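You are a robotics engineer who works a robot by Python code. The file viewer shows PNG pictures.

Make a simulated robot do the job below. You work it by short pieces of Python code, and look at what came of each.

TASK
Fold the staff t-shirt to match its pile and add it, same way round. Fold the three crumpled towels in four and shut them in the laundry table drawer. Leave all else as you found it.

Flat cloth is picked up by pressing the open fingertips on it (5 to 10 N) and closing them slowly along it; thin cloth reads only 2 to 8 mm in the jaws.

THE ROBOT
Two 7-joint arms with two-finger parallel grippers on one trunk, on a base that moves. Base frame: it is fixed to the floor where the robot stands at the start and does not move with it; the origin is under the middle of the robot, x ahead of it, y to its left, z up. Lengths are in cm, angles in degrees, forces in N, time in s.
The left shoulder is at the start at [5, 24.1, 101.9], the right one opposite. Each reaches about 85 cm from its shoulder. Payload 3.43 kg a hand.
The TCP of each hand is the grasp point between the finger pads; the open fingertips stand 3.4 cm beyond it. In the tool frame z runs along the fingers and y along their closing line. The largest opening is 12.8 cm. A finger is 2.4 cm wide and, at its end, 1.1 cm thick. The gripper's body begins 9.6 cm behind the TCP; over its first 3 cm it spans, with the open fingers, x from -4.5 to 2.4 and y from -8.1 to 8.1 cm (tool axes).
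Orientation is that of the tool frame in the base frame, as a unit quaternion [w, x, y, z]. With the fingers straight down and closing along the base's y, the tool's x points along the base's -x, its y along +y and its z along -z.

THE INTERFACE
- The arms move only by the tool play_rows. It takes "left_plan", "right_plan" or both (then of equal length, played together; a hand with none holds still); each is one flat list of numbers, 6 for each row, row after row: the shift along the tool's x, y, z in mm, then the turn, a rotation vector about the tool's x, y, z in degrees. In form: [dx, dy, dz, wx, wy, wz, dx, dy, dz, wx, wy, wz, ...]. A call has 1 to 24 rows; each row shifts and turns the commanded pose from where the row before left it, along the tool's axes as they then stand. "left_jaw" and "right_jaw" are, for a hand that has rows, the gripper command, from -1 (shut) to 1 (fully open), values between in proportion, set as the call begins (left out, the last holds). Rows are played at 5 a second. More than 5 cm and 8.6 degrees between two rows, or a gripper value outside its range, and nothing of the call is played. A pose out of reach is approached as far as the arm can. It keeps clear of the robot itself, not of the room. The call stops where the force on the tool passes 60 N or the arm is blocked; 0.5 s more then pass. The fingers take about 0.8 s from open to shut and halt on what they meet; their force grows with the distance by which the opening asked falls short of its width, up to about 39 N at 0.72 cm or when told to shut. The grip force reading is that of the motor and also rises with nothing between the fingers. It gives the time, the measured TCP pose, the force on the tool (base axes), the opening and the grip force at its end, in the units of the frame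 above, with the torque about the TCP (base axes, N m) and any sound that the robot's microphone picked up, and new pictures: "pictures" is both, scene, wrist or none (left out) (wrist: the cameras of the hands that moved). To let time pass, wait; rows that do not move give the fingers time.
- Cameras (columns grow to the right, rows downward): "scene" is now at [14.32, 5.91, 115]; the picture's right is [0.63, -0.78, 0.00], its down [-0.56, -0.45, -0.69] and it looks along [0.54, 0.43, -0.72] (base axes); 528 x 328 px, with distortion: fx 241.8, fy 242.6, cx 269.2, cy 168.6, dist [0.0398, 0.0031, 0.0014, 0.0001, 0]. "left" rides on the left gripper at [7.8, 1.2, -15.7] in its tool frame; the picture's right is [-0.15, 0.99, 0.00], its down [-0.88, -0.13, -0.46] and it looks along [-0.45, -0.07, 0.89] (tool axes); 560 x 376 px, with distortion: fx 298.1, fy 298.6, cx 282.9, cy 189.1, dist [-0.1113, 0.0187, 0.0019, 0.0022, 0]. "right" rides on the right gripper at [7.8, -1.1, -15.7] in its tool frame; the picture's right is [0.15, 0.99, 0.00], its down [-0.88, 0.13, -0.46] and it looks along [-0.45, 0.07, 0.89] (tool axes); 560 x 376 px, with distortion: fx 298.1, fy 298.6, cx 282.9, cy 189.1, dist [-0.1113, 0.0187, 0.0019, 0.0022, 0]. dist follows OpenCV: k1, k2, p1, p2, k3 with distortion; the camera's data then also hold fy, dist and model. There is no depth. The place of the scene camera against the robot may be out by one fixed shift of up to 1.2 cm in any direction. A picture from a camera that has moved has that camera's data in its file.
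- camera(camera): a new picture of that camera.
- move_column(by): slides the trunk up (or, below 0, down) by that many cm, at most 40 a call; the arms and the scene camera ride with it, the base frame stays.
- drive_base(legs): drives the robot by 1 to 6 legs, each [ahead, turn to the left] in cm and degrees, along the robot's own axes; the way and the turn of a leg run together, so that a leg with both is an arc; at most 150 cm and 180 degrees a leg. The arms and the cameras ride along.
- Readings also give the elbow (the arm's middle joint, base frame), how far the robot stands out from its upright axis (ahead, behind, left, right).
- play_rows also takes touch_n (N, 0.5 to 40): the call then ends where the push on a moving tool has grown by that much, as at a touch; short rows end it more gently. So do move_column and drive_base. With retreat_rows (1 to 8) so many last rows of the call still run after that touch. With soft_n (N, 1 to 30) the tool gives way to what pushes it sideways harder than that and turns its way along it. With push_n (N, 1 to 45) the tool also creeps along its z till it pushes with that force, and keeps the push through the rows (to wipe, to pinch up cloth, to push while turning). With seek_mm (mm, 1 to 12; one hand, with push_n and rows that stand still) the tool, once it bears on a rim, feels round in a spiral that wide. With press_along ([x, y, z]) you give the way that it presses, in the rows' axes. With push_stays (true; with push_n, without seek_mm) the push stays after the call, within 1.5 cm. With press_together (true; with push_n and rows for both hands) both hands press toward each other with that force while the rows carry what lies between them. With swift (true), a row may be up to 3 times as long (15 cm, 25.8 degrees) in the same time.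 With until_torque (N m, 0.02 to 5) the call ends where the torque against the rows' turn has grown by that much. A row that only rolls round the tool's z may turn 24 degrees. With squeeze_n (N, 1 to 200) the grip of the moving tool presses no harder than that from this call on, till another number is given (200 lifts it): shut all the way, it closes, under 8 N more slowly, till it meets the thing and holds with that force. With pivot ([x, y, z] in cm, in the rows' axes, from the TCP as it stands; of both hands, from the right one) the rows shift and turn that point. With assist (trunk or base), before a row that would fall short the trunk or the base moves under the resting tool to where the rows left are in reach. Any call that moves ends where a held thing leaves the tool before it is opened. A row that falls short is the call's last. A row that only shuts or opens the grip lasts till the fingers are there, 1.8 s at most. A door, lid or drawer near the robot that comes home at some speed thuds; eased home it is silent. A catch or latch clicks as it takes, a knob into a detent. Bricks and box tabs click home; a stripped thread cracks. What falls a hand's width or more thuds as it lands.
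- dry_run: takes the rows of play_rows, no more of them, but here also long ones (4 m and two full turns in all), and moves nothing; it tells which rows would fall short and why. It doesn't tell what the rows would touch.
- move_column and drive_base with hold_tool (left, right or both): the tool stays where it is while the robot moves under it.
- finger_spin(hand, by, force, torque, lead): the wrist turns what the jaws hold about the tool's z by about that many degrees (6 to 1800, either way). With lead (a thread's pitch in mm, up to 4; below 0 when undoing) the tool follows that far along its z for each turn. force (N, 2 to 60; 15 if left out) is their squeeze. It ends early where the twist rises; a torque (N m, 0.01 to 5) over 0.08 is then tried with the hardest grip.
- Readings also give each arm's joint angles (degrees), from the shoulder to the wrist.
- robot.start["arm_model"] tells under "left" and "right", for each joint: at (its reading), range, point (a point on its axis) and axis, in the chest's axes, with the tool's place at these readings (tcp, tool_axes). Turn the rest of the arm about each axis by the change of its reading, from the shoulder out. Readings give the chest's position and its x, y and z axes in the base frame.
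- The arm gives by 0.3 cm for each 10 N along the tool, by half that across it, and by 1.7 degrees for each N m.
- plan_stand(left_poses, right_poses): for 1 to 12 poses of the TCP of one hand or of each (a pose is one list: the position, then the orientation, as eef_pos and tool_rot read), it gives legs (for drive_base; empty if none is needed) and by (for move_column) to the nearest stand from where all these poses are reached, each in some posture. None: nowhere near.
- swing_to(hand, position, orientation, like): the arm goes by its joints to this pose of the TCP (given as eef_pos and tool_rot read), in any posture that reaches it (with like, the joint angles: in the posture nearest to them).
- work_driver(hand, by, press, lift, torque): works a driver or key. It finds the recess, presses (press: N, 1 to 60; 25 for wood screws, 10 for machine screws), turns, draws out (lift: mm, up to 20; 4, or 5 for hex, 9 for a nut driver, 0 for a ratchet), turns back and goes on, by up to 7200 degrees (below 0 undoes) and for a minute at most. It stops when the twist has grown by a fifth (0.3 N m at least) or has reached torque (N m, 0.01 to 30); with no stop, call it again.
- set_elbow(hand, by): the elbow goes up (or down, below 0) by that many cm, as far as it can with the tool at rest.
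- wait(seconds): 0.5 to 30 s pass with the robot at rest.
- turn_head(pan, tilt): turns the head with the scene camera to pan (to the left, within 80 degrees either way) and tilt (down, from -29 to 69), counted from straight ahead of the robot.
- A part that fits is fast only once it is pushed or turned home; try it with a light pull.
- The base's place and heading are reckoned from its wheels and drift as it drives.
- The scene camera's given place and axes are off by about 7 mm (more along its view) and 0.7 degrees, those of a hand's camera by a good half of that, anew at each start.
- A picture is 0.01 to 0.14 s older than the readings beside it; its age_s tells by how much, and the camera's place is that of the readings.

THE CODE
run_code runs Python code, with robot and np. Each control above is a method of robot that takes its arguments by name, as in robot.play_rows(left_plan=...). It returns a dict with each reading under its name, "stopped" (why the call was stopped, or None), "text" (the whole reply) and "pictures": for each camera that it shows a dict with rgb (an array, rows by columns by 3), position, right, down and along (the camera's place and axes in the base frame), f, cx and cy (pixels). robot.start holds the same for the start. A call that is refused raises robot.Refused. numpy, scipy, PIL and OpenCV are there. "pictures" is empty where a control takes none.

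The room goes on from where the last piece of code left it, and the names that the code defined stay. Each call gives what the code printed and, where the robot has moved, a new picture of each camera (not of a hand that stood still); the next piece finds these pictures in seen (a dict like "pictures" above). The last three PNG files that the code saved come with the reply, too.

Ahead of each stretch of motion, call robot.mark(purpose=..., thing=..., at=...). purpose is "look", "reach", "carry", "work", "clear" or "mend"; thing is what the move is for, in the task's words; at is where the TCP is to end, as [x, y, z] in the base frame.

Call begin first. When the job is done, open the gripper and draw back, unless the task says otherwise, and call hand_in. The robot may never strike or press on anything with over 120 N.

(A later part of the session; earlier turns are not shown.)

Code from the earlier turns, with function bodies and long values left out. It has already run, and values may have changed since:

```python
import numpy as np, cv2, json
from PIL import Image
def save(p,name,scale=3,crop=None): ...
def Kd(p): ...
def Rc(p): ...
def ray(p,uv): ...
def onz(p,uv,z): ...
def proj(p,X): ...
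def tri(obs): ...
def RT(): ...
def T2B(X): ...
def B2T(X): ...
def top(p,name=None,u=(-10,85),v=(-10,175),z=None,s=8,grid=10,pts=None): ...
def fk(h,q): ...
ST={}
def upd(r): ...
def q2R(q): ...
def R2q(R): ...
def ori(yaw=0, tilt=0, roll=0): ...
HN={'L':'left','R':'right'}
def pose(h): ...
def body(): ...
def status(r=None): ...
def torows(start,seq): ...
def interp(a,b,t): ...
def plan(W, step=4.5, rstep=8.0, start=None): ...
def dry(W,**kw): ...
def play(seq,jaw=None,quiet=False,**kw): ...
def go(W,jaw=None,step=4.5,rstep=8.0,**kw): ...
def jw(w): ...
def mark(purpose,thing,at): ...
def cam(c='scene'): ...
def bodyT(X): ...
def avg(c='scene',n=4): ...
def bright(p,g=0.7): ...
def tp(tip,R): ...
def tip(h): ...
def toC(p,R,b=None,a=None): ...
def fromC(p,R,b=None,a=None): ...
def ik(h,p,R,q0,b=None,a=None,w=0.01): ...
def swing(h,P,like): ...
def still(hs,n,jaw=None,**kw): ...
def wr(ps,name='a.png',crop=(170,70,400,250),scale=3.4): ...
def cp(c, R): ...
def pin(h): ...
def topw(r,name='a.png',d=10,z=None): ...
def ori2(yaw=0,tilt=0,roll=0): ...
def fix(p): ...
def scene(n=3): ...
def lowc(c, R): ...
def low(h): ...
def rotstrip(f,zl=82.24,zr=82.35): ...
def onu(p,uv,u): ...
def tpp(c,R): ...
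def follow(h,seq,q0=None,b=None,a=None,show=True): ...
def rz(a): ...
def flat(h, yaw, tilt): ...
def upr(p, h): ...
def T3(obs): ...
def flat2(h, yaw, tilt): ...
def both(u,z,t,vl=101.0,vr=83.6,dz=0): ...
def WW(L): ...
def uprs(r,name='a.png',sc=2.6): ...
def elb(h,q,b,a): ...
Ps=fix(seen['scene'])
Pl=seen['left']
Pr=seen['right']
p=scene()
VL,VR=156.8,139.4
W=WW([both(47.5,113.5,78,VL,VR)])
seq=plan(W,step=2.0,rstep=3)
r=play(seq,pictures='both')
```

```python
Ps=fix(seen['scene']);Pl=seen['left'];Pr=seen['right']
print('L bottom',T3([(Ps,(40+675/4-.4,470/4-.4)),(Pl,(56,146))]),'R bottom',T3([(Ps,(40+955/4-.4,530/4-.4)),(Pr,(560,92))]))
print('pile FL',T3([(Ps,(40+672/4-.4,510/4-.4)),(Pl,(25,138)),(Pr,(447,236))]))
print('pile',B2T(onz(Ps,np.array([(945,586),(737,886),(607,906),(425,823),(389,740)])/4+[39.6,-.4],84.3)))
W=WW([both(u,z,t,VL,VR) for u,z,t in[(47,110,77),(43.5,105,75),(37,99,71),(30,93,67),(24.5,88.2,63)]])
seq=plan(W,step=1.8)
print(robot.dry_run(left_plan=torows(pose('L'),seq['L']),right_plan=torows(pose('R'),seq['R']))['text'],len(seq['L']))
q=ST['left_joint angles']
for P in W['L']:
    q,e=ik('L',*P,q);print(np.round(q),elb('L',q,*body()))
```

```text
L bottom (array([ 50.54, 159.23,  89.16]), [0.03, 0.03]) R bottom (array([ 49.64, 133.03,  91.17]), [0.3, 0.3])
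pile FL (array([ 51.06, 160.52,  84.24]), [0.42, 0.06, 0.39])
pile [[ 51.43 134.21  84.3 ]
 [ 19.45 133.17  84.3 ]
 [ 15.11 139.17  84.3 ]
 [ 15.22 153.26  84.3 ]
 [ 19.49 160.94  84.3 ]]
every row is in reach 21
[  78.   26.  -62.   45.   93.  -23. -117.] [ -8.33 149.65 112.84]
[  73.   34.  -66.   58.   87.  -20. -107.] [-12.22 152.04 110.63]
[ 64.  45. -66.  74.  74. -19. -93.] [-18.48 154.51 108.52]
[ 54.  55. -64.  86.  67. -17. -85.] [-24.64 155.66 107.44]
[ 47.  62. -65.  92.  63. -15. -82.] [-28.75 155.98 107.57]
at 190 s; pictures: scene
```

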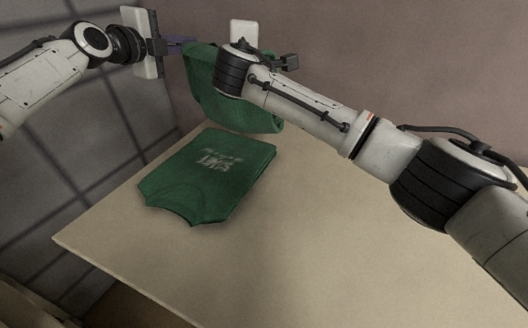

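```python
r=upd(robot.set_elbow(hand='left',by=-7));print(B2T(ST['left_elbow']),ST['left_joint angles'])
VL,VR=157.5,140.1
W=WW([both(u,z,t,VL,VR) for u,z,t in[(47,109,77),(43.5,104.5,75),(37,98.5,71)]])
q=ST['left_joint angles']
for P in W['L']+[both(24.5,88,63,VL,VR)[0],both(15,90,63,VL,VR)[0]]:
    q,e=ik('L',*P,q);print(np.round(q),elb('L',q,*body()))
r=go(W,step=1.6,pictures='both');print(B2T(ST['left_elbow']),tip('L'),tip('R'))
save(bright(r['pictures']['scene']),'a.png',4,(40,0,360,260))
Image.fromarray(cv2.resize(np.hstack([upr(r['pictures']['left'],'L'),upr(r['pictures']['right'],'R')]),None,fx=1.6,fy=1.6,interpolation=cv2.INTER_CUBIC)).save('b.png')
```

```text
[ -4.13 143.86 109.1 ] [69.8, 9.9, -9.3, 43.9, 52.5, -43.7, -126.6]
[  66.   10.   -8.   43.   55.  -42. -131.] [ -4.9  143.76 107.32]
[  56.   14.   -8.   56.   53.  -44. -127.] [ -7.99 144.18 102.55]
[  42.   19.   -6.   72.   52.  -49. -122.] [-13.72 144.56  97.24]
[  18.   27.    2.   90.   56.  -53. -122.] [-25.02 143.77  92.12]
[   2.   31.   15.  107.   63.  -58. -122.] [-33.12 142.9   91.7 ]
t=194.6 body [-22.84 102.73 117.83] hd 25.3
 L [ 33.75 157.53  99.71] z[ 0.94 -0.   -0.33] y[ 0.33 -0.    0.94] F[ 3.04  0.06 -1.  ] w0.63 g24.9 q[  42   19   -6   73   52  -50 -122]
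 R [ 33.97 138.7   99.54] z[ 0.86  0.4  -0.3 ] y[-0.32 -0.01 -0.95] F[ 1.14  3.94 -5.1 ] w0.82 g17.3 q[ 64  -5 -76  71 -10 -74  -4]
 left joints allow a turn about the tool's z of: [60.0, -220.0] | right joints allow a turn about the tool's z of: [100.0, -210.0]
[-13.71 144.57  97.2 ] [ 36.96 157.53  98.6 ] [ 36.91 140.07  98.52]
at 195 s; pictures: scene, right, left, a.png, b.png
```

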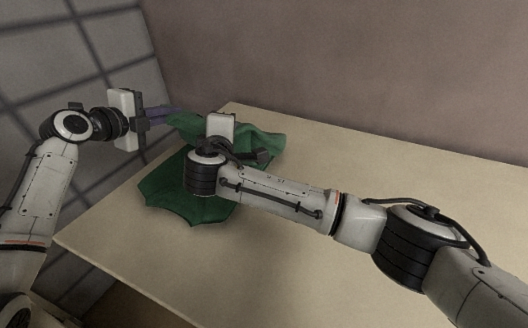

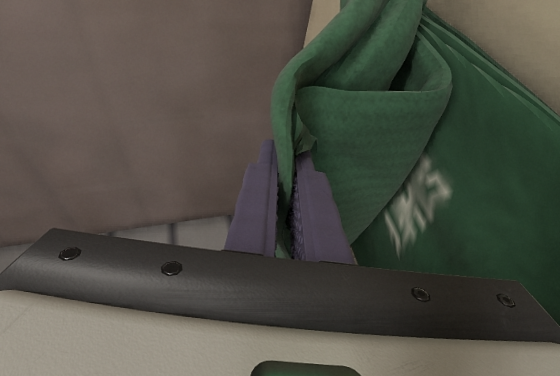

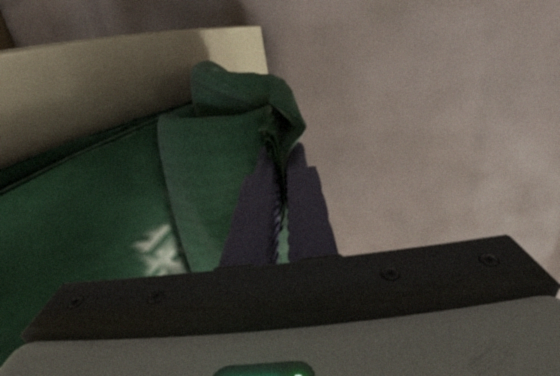

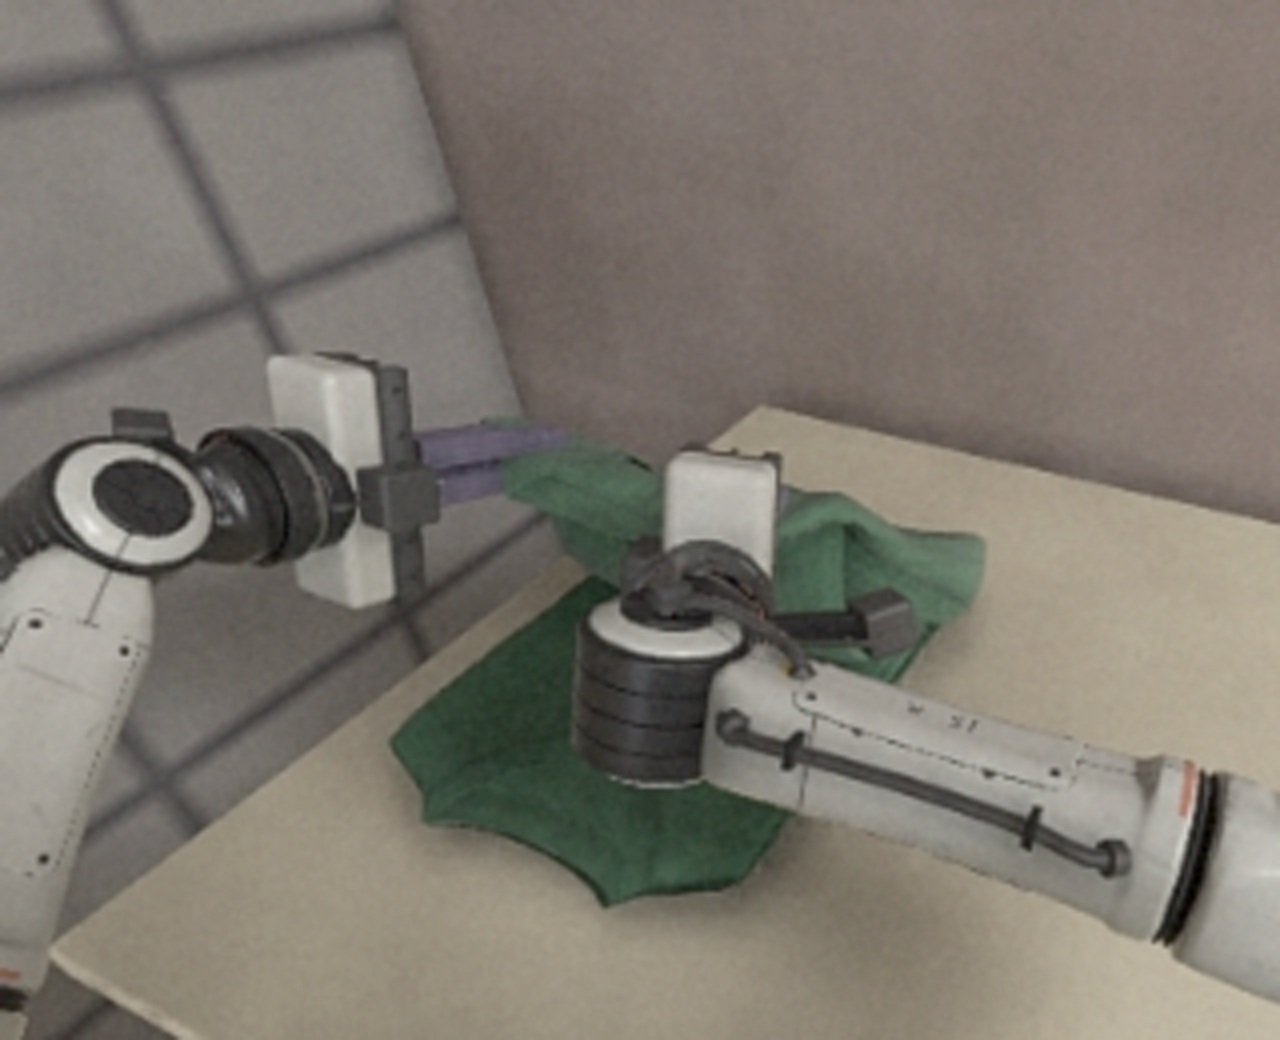

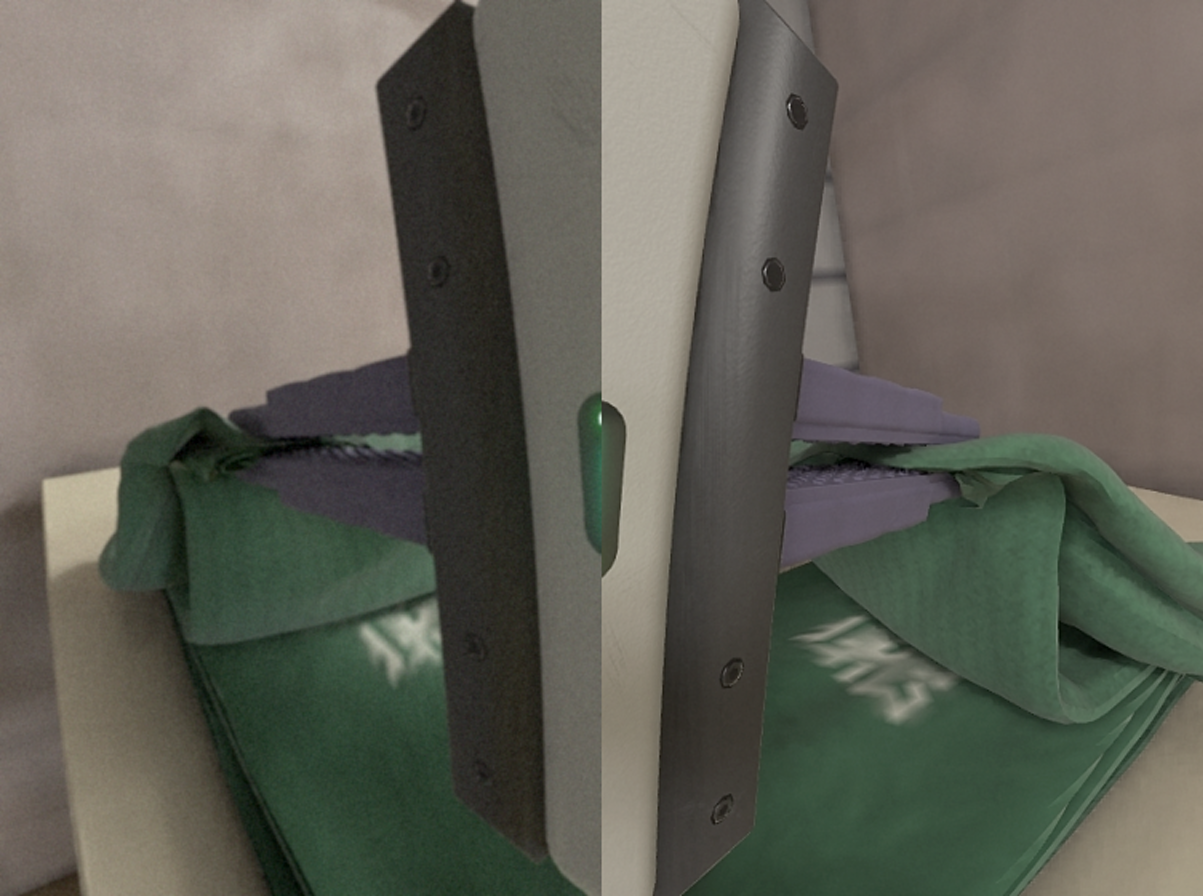

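```python
W=WW([both(u,z,t,VL,VR) for u,z,t in[(30,93,67),(24.8,87.8,64)]])
r=go(W,step=1.5,pictures='both');print(B2T(ST['left_elbow']),tip('L'),tip('R'))
save(bright(r['pictures']['scene']),'a.png',4,(40,40,360,280))
Image.fromarray(cv2.resize(np.hstack([upr(r['pictures']['left'],'L'),upr(r['pictures']['right'],'R')]),None,fx=1.6,fy=1.6,interpolation=cv2.INTER_CUBIC)).save('b.png')
```

```text
t=201.3 body [-22.83 102.74 117.84] hd 25.3
 L [ 21.81 157.33  89.22] z[ 0.9   0.   -0.44] y[0.44 0.   0.9 ] F[ 3.49  0.55 -1.5 ] w0.63 g25.8 q[  18   26    1   90   57  -51 -123]
 R [ 22.13 138.76  89.1 ] z[ 0.82  0.41 -0.39] y[-0.43  0.   -0.9 ] F[ 0.7   3.86 -4.6 ] w0.81 g16.7 q[ 51 -10 -84  74 -17 -82   6]
 left joints allow a turn about the tool's z of: [250.0, -230.0] | right joints allow a turn about the tool's z of: [100.0, -160.0]
[-25.16 143.52  92.  ] [ 24.87 157.35  87.74] [ 24.93 140.15  87.76]
at 202 s; pictures: scene, right, left, a.png, b.png
```

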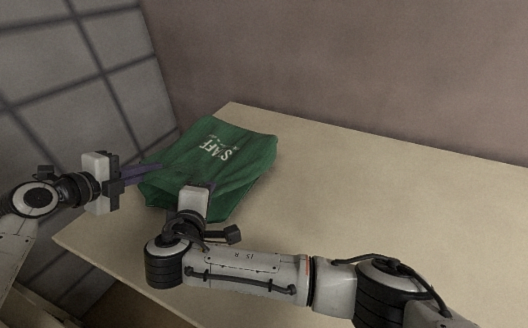

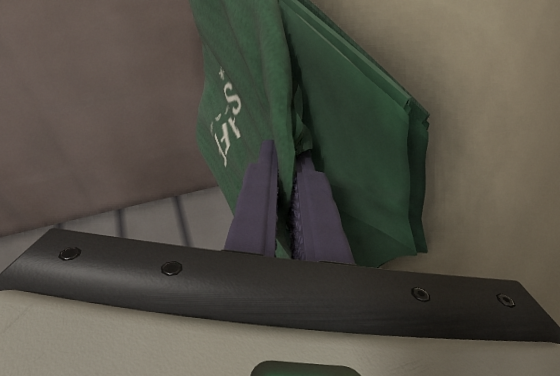

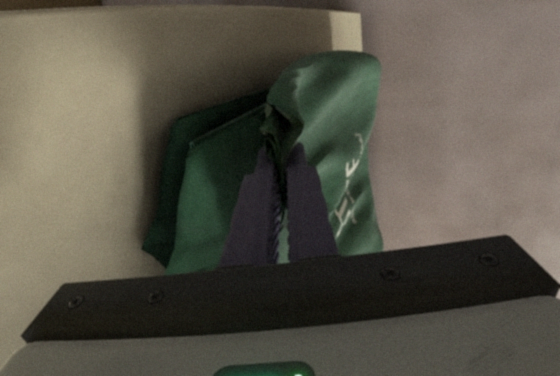

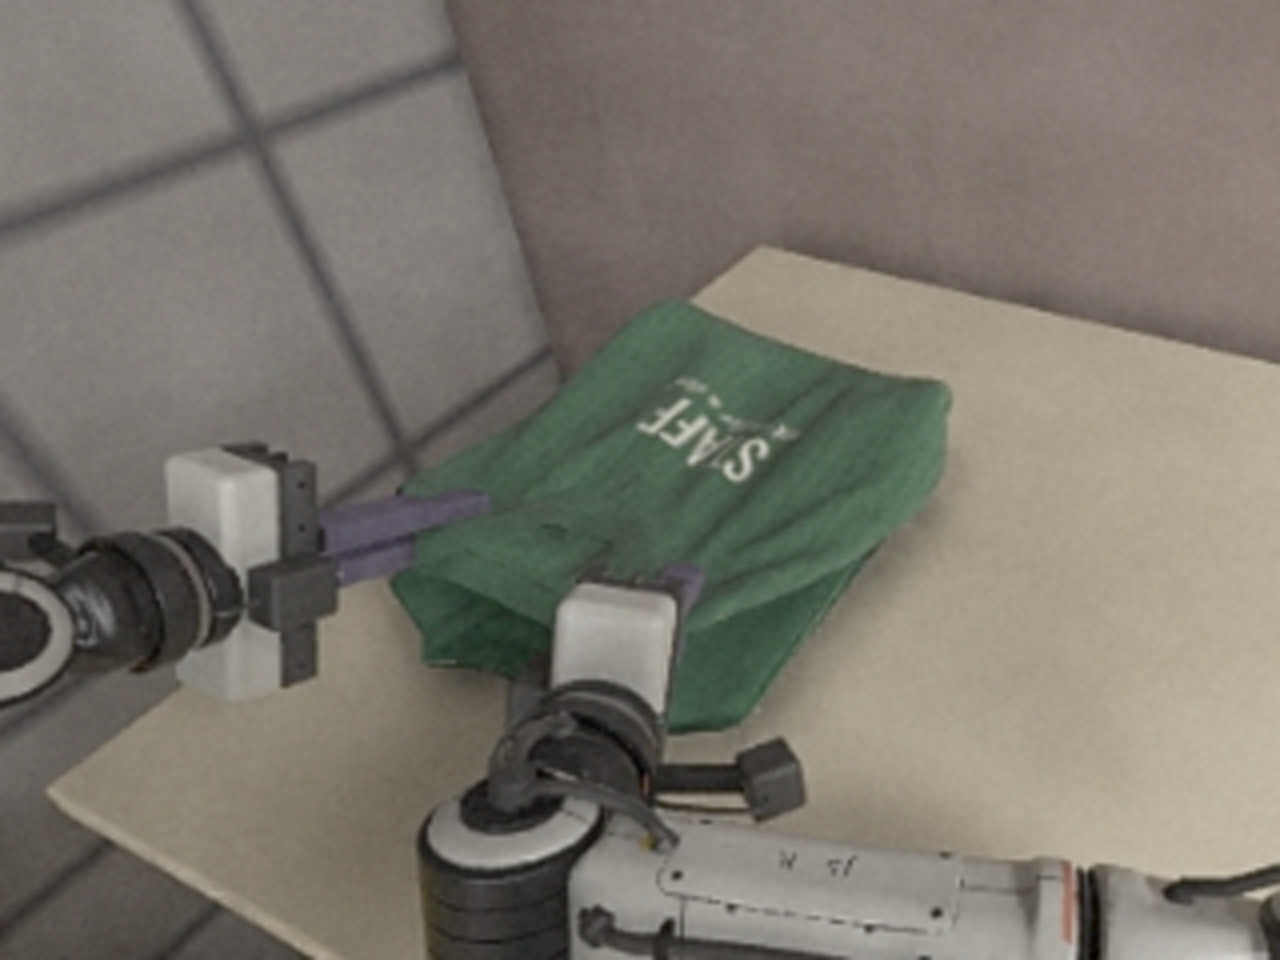

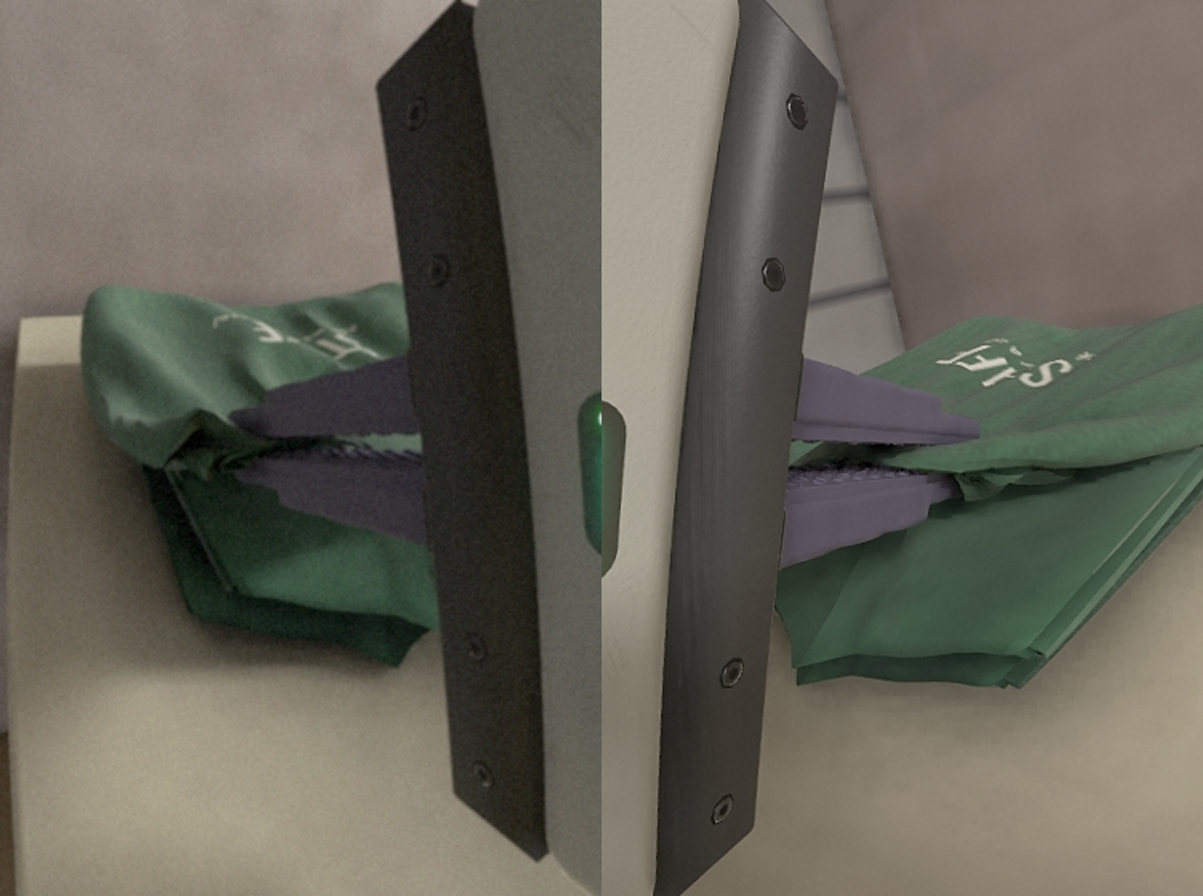

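```python
mark('clear','staff t-shirt',[8,152,98])
P=both(24.9,87.8,64,VL,VR)
W=WW([P,P,P,both(20,87.6,55,VL+.3,VR-1.5),both(14.5,87.8,46,VL,VR-3.5),both(11,90,42,VL-2,VR-5),both(12,97,35,VL-7,VR-16)])
seq=plan(W,step=[1,1,1,1.5,1.5,2,4])
print(robot.dry_run(left_plan=torows(pose('L'),seq['L']),right_plan=torows(pose('R'),seq['R']))['text'],len(seq['L']))
r=play(seq,jaw={'L':jw(3),'R':jw(3)},pictures='both');print(B2T(ST['left_elbow']),tip('L'),tip('R'))
p=scene();save(bright(p),'a.png',6,(110,80,330,250))
top(bright(p),'b.png',u=(0,65),v=(120,175),s=14,grid=5,z=86)
```

```text
every row is in reach 18
t=206.0 body [-22.83 102.74 117.89] hd 25.3
 L [  9.97 150.6   99.8 ] z[ 0.57 -0.   -0.82] y[ 0.82 -0.    0.57] F[ 1.95  0.27 -2.1 ] w3.02 g0.2 q[ 29  43  -4 119  58 -99 -86]
 R [ 10.2  122.76  99.57] z[ 0.52  0.41 -0.75] y[-0.82 -0.   -0.57] F[ 0.84  4.34 -3.6 ] w3.01 g0.0 q[  68    6  -77  128   34 -115   26]
 left joints allow a turn about the tool's z of: [90.0, -270.0] | right joints allow a turn about the tool's z of: [140.0, -250.0]
[-25.87 151.12  99.  ] [ 11.92 150.59  97.02] [ 11.97 124.15  97.02]
at 206 s; pictures: scene, right, left, a.png, b.png
```

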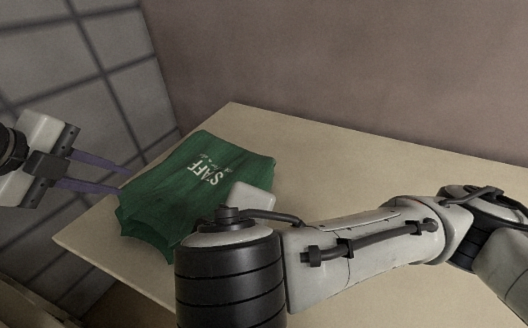

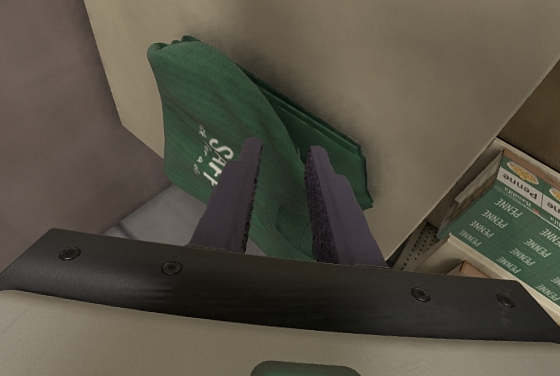

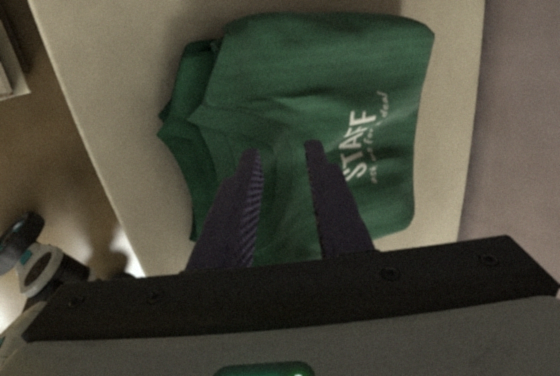

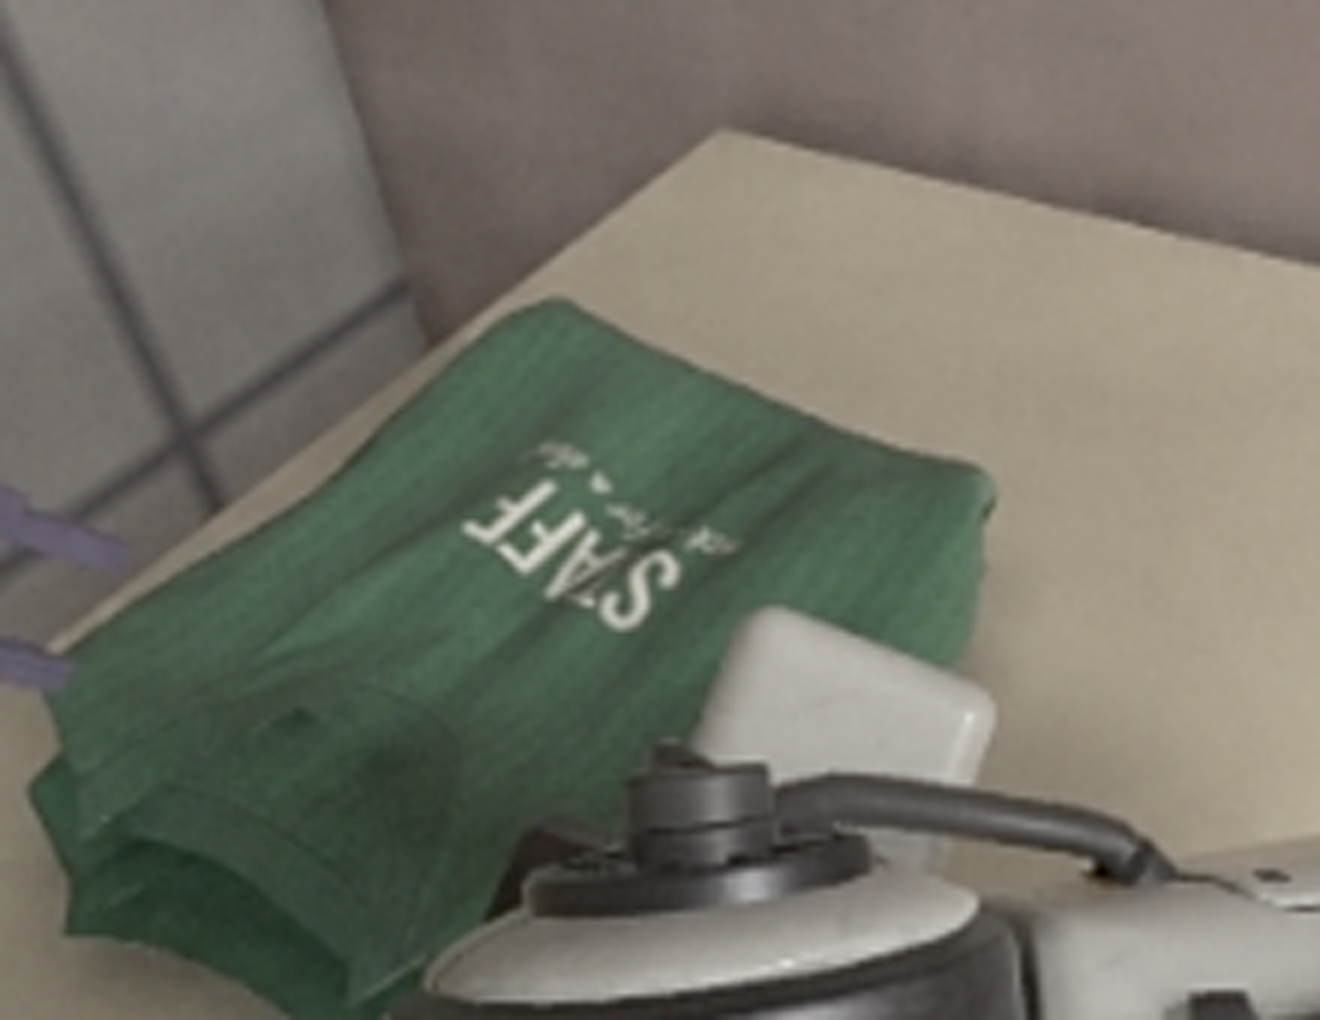

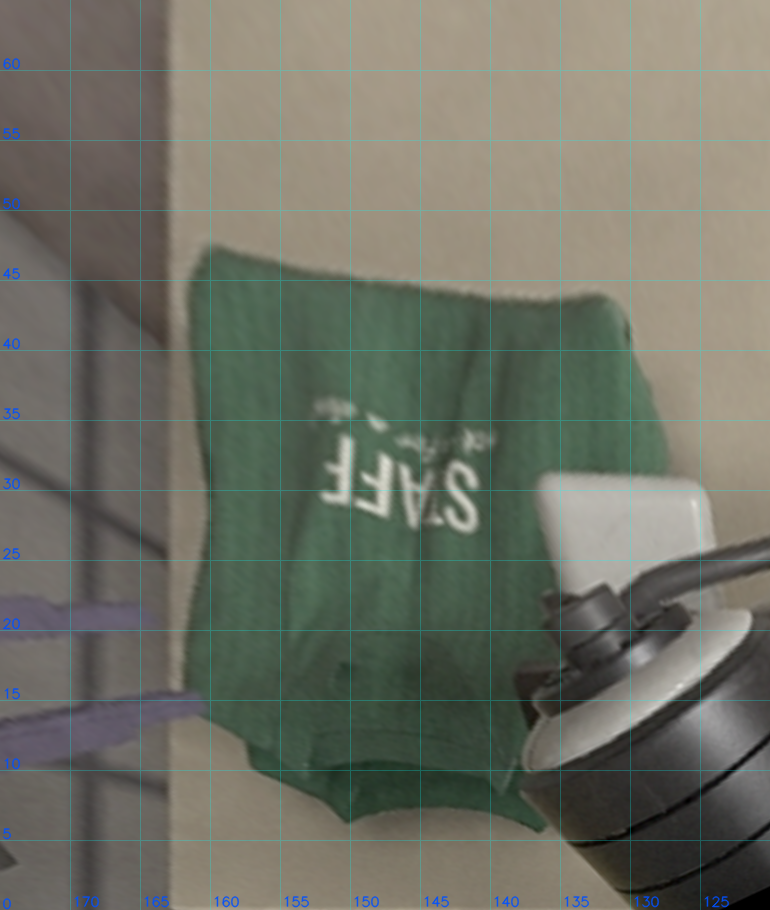

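```python
Ps=p;Pl=avg('left',3);Pr=avg('right',2)
print('pile from scene',B2T(onz(Ps,np.array([(30,790),(68,932)])/6+[109.6,79.6],84.3)))
top(bright(Pl),'a.png',u=(0,60),v=(120,175),s=14,grid=5,z=84.3)
top(bright(Pr),'b.png',u=(0,60),v=(120,175),s=14,grid=5,z=84.3)
save(bright(Pr),'c.png',5,(130,20,400,265))
```

```text
pile from scene [[ 10.76 158.62  84.3 ]
 [  6.78 151.76  84.3 ]]
at 206 s; pictures: a.png, b.png, c.png
```

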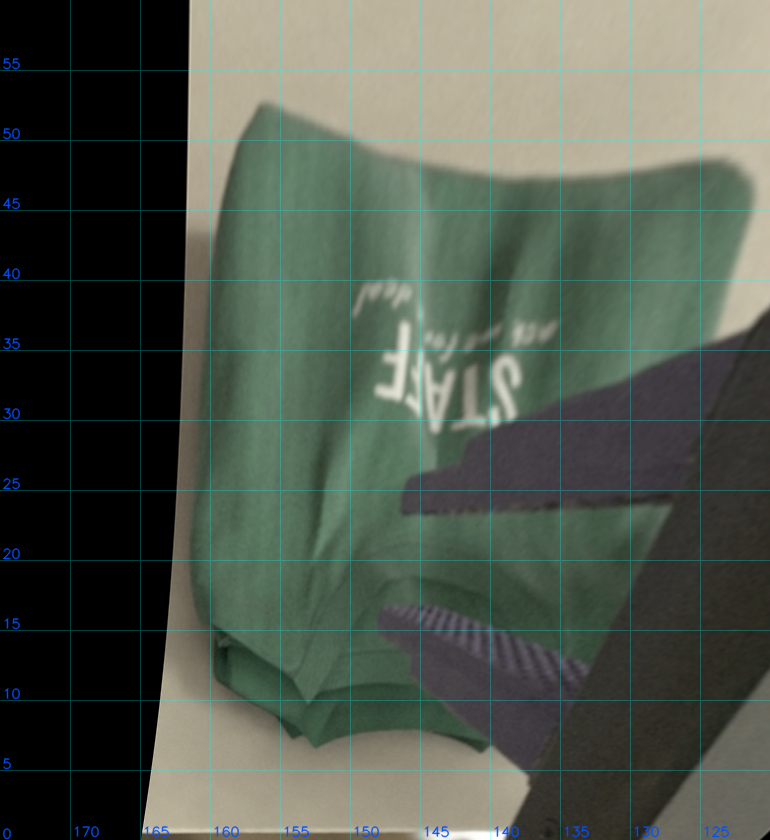

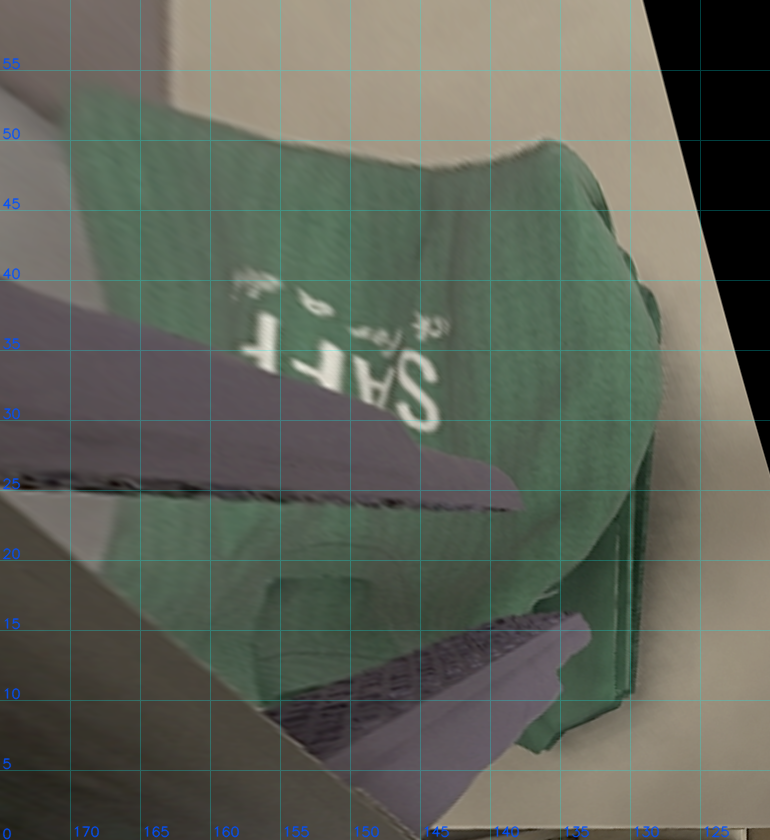

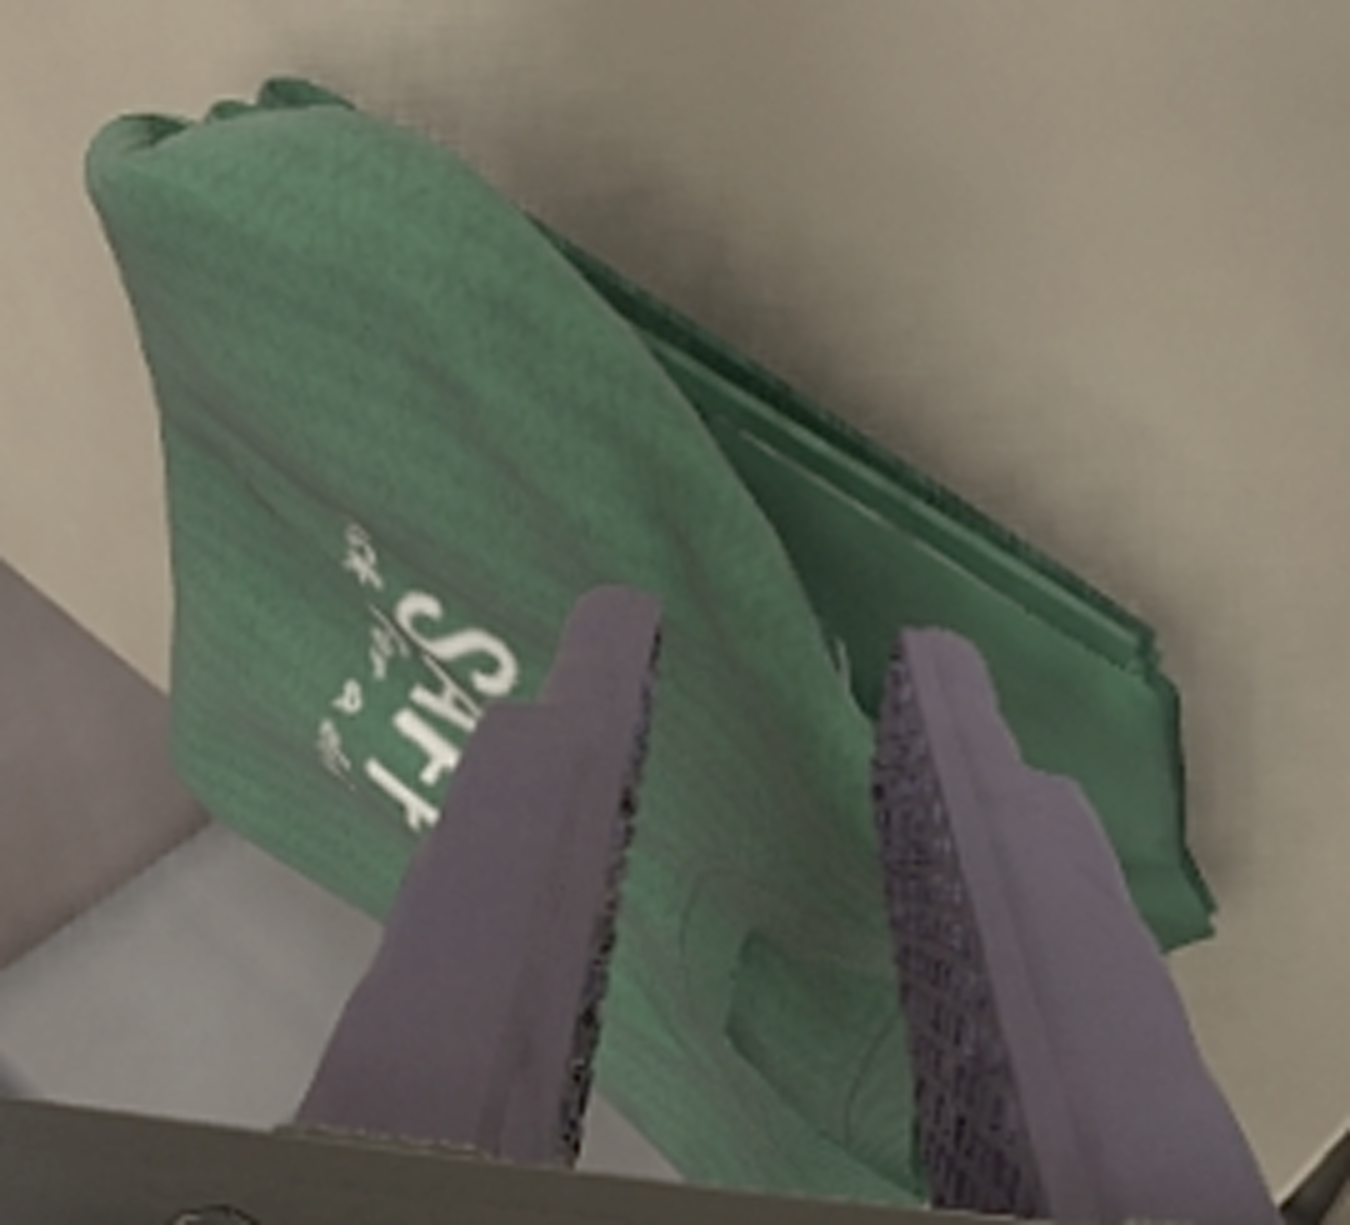

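```python
def sp(x,y): return (110+x/6-.42,80+y/6-.42)
print('FL corner',T3([(Ps,sp(553,297)),(Pl,(434,28))]))
print('FR corner',T3([(Ps,sp(985,470)),(Pr,(130+90/5,20+140/5))]))
print('L collar tip',T3([(Ps,sp(82,842)),(Pl,(187,120))]))
print('pile L collar tip',T3([(Ps,sp(68,932)),(Pl,(156,136))]))
print('logo S',T3([(Ps,sp(640,592)),(Pr,(130+455/5,20+645/5))]))
save(bright(Pl),'a.png',5,(140,0,450,270))
import itertools
def hmap(pa,pb,u,v,zs,s=6,win=13):
    best=None
    for z in zs:
        A=cv2.cvtColor(top(pa,None,u,v,z,s,0),cv2.COLOR_RGB2GRAY).astype('f4');B=cv2.cvtColor(top(pb,None,u,v,z,s,0),cv2.COLOR_RGB2GRAY).astype('f4')
        f=lambda X:cv2.blur(X,(win,win));ma,mb=f(A),f(B)
        n=(f(A*B)-ma*mb)/np.sqrt((f(A*A)-ma**2+1)*(f(B*B)-mb**2+1))
        if best is None: best=n;Z=np.full(n.shape,z)
        Z[n>best]=z;best=np.maximum(best,n)
    return Z,best
Z,c=hmap(Ps,Pl,(24,36),(139,153),np.arange(84,92,.25),win=31);print(Z[::12,::12],c[::12,::12])
```

```text
FL corner (array([ 44.26, 157.42,  88.78]), [0.21, 0.21])
FR corner (array([ 41.51, 130.11,  88.36]), [0.35, 0.35])
L collar tip (array([  9.33, 153.23,  85.79]), [0.02, 0.02])
pile L collar tip (array([  6.75, 152.21,  83.79]), [0.17, 0.17])
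logo S (array([ 28.51, 140.99,  87.28]), [0.17, 0.17])
[[88.   88.5  88.75 88.5  88.   87.25 87.5 ]
 [88.   88.5  88.75 88.5  86.5  87.5  87.5 ]
 [88.   88.5  88.5  88.5  86.5  87.5  87.5 ]
 [88.   88.5  88.5  88.5  86.5  87.5  87.5 ]
 [88.   88.5  88.5  88.5  86.5  86.5  87.5 ]
 [87.75 88.5  88.25 88.25 86.5  86.5  85.25]] [[0.75 0.78 0.82 0.6  0.71 0.88 0.68]
 [0.77 0.72 0.74 0.34 0.61 0.69 0.75]
 [0.82 0.77 0.79 0.52 0.6  0.72 0.81]
 [0.79 0.88 0.79 0.49 0.51 0.55 0.79]
 [0.79 0.87 0.75 0.45 0.57 0.52 0.6 ]
 [0.82 0.84 0.75 0.67 0.61 0.64 0.67]]
at 206 s; pictures: a.png
```

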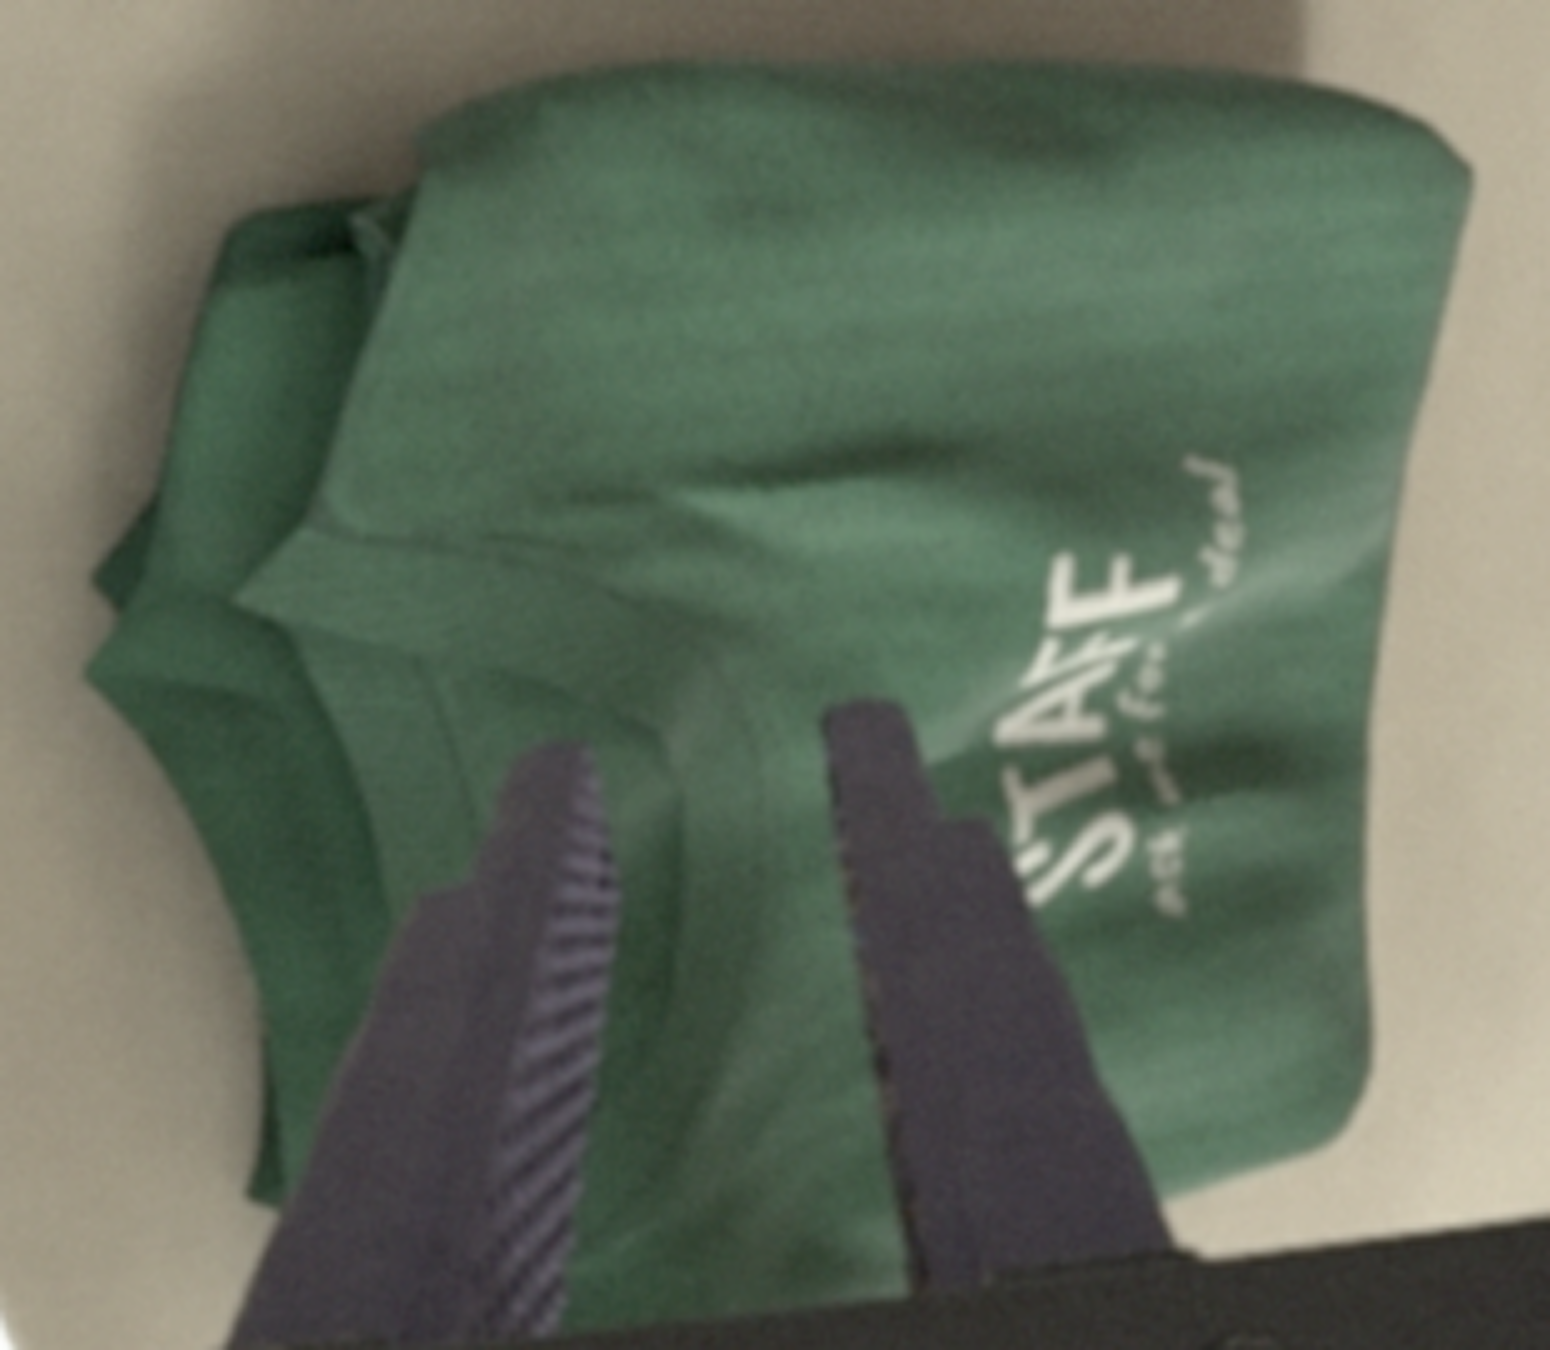

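```python
mark('mend','pile of staff t-shirts',[36,147,89])
RP=ori(0,44)
W={'L':[lowc([22,147,96],ori(25,40)),lowc([29.5,145,90],RP),lowc([29.5,145,86.5],RP)],'R':[tp([13,108,99],flat2('R',15,25)),tp([15,88,98],ori(-50,15)),tp([15,85,98],ori(-45,15))]}
seq=plan(W,step=[4.5,4,1.5])
print(robot.dry_run(left_plan=torows(pose('L'),seq['L']),right_plan=torows(pose('R'),seq['R']))['text'],len(seq['L']))
follow('L',seq['L'][::3]+[lowc([38.2,147.3,85.5],RP)]);follow('R',seq['R'][::3])
```

```text
Traceback (most recent call last):
  File "code64", line 6, in <module>
    print(robot.dry_run(left_plan=torows(pose('L'),seq['L']),right_plan=torows(pose('R'),seq['R']))['text'],len(seq['L']))
          ~~~~~~~~~~~~~^^^^^^^^^^^^^^^^^^^^^^^^^^^^^^^^^^^^^^^^^^^^^^^^^^^^^^^^^^^^^^^^^^^^^^^^^^^^
Refused: plan must be a list of 6 to 144 entries
at 206 s; pictures: none, as the robot has not moved
```

```python
def dryS(seq):
    n=len(next(iter(seq.values())));idx=sorted(set(np.linspace(0,n-1,min(n,24)).round().astype(int)))
    print('DRY(%d):'%n,robot.dry_run(**{HN[h]+'_plan':torows(pose(h),[seq[h][i] for i in idx]) for h in seq})['text'])
W={'L':[lowc([29.5,145,91],RP),lowc([29.5,145,86.5],RP)],'R':[tp([15,88,98],ori(-30,15)),tp([15,85,98],ori(-25,15))]}
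seq=plan(W,step=[4.5,1.5]);dryS(seq)
follow('L',seq['L'][::3]+[lowc([38.2,147.3,85.5],RP)]);follow('R',seq['R'][::3])
```

```text
DRY(19): right hand would fall short: row 9, 10, 11, 12, 17, 18, 19 (row 9: joint 4 at its end (1 is at the shoulder); short by 1.2 cm and 4.0 degrees; the last pose is in reach with the trunk moved by -10.0 cm; with assist the robot looks for a place from which the rows are in reach)
L [ 11.09 150.25  99.45] [ 30  41  -5 117  56 -99 -81] 0.0
L [ 14.44 149.2   98.39] [ 32  33  -7 113  50 -98 -67] 0.01
L [ 17.8  148.15  97.32] [ 33  26  -7 109  43 -96 -53] 0.0
L [ 21.15 147.1   96.26] [ 34  19  -7 104  36 -94 -40] 0.0
L [ 24.5  146.05  95.2 ] [ 34  12  -7 100  29 -90 -27] 0.0
L [ 27.86 145.    94.14] [ 36   5  -6  94  22 -86 -14] 0.01
L [ 27.86 145.    89.64] [ 31   5  -6  91  21 -80 -16] 0.0
L [ 36.56 147.3   88.64] [ 47   1  -7  62  21 -67 -20] 0.02
R [ 10.46 120.61  99.68] [  77    9  -83  130   42 -113   42] 0.02
R [ 11.21 114.18 100.  ] [  90   13  -89  136   58 -113   77] 0.02
R [ 11.97 107.74 100.32] [  95   21  -89  142   71 -113  102] 0.01
R [ 12.72 101.31 100.64] [  97   30  -86  142   83 -113  118] 1.68
R [ 13.48  94.87 100.96] [  96   46  -81  142   91 -112  127] 2.9
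R [ 14.24  88.44 101.28] [  95   67  -77  142   97 -110  130] 2.91
R [ 14.2   85.37 101.28] [  94   77  -75  142   97 -109  115] 4.05
at 206 s; pictures: scene
```

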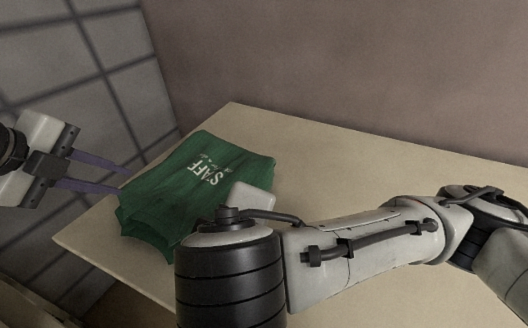

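```python
W={'L':[lowc([29.5,145,91],RP),lowc([29.5,145,86.8],RP)],'R':[tp([30,92,99],ori2(20,22)),tp([32,88,99],ori2(15,22))]}
seq=plan(W,step=[4.5,1.5]);dryS(seq)
r=play(seq,jaw={'L':1,'R':jw(5)},quiet=True)
dn=(RP.T@[0,0,-1]).tolist()
r=still('L',7,push_n=8,press_along=dn,pictures='both');print(low('L'))
save(bright(r['pictures']['scene']),'a.png',6,(100,80,330,260))
```

```text
DRY(17): every row is in reach
t=211.6 body [-22.84 102.73 117.86] hd 25.3
 L [ 27.97 144.96  89.96] z[ 0.7   0.   -0.71] y[-0.  1.  0.] F[-0.46  0.55  8.  ] w12.80 g0.1 q[ 31   6  -7  92  22 -79 -15]
 R [ 30.58  87.55 102.24] z[ 0.36  0.1  -0.93] y[ 0.26 -0.97  0.  ] F[ 0.05  2.69 -2.2 ] w5.00 g0.1 q[  88   82  -75  128   80  -88 -125]
 left joints allow a turn about the tool's z of: [260.0, -90.0]
[ 29.66 144.98  86.84]
at 212 s; pictures: scene, right, left, a.png
```

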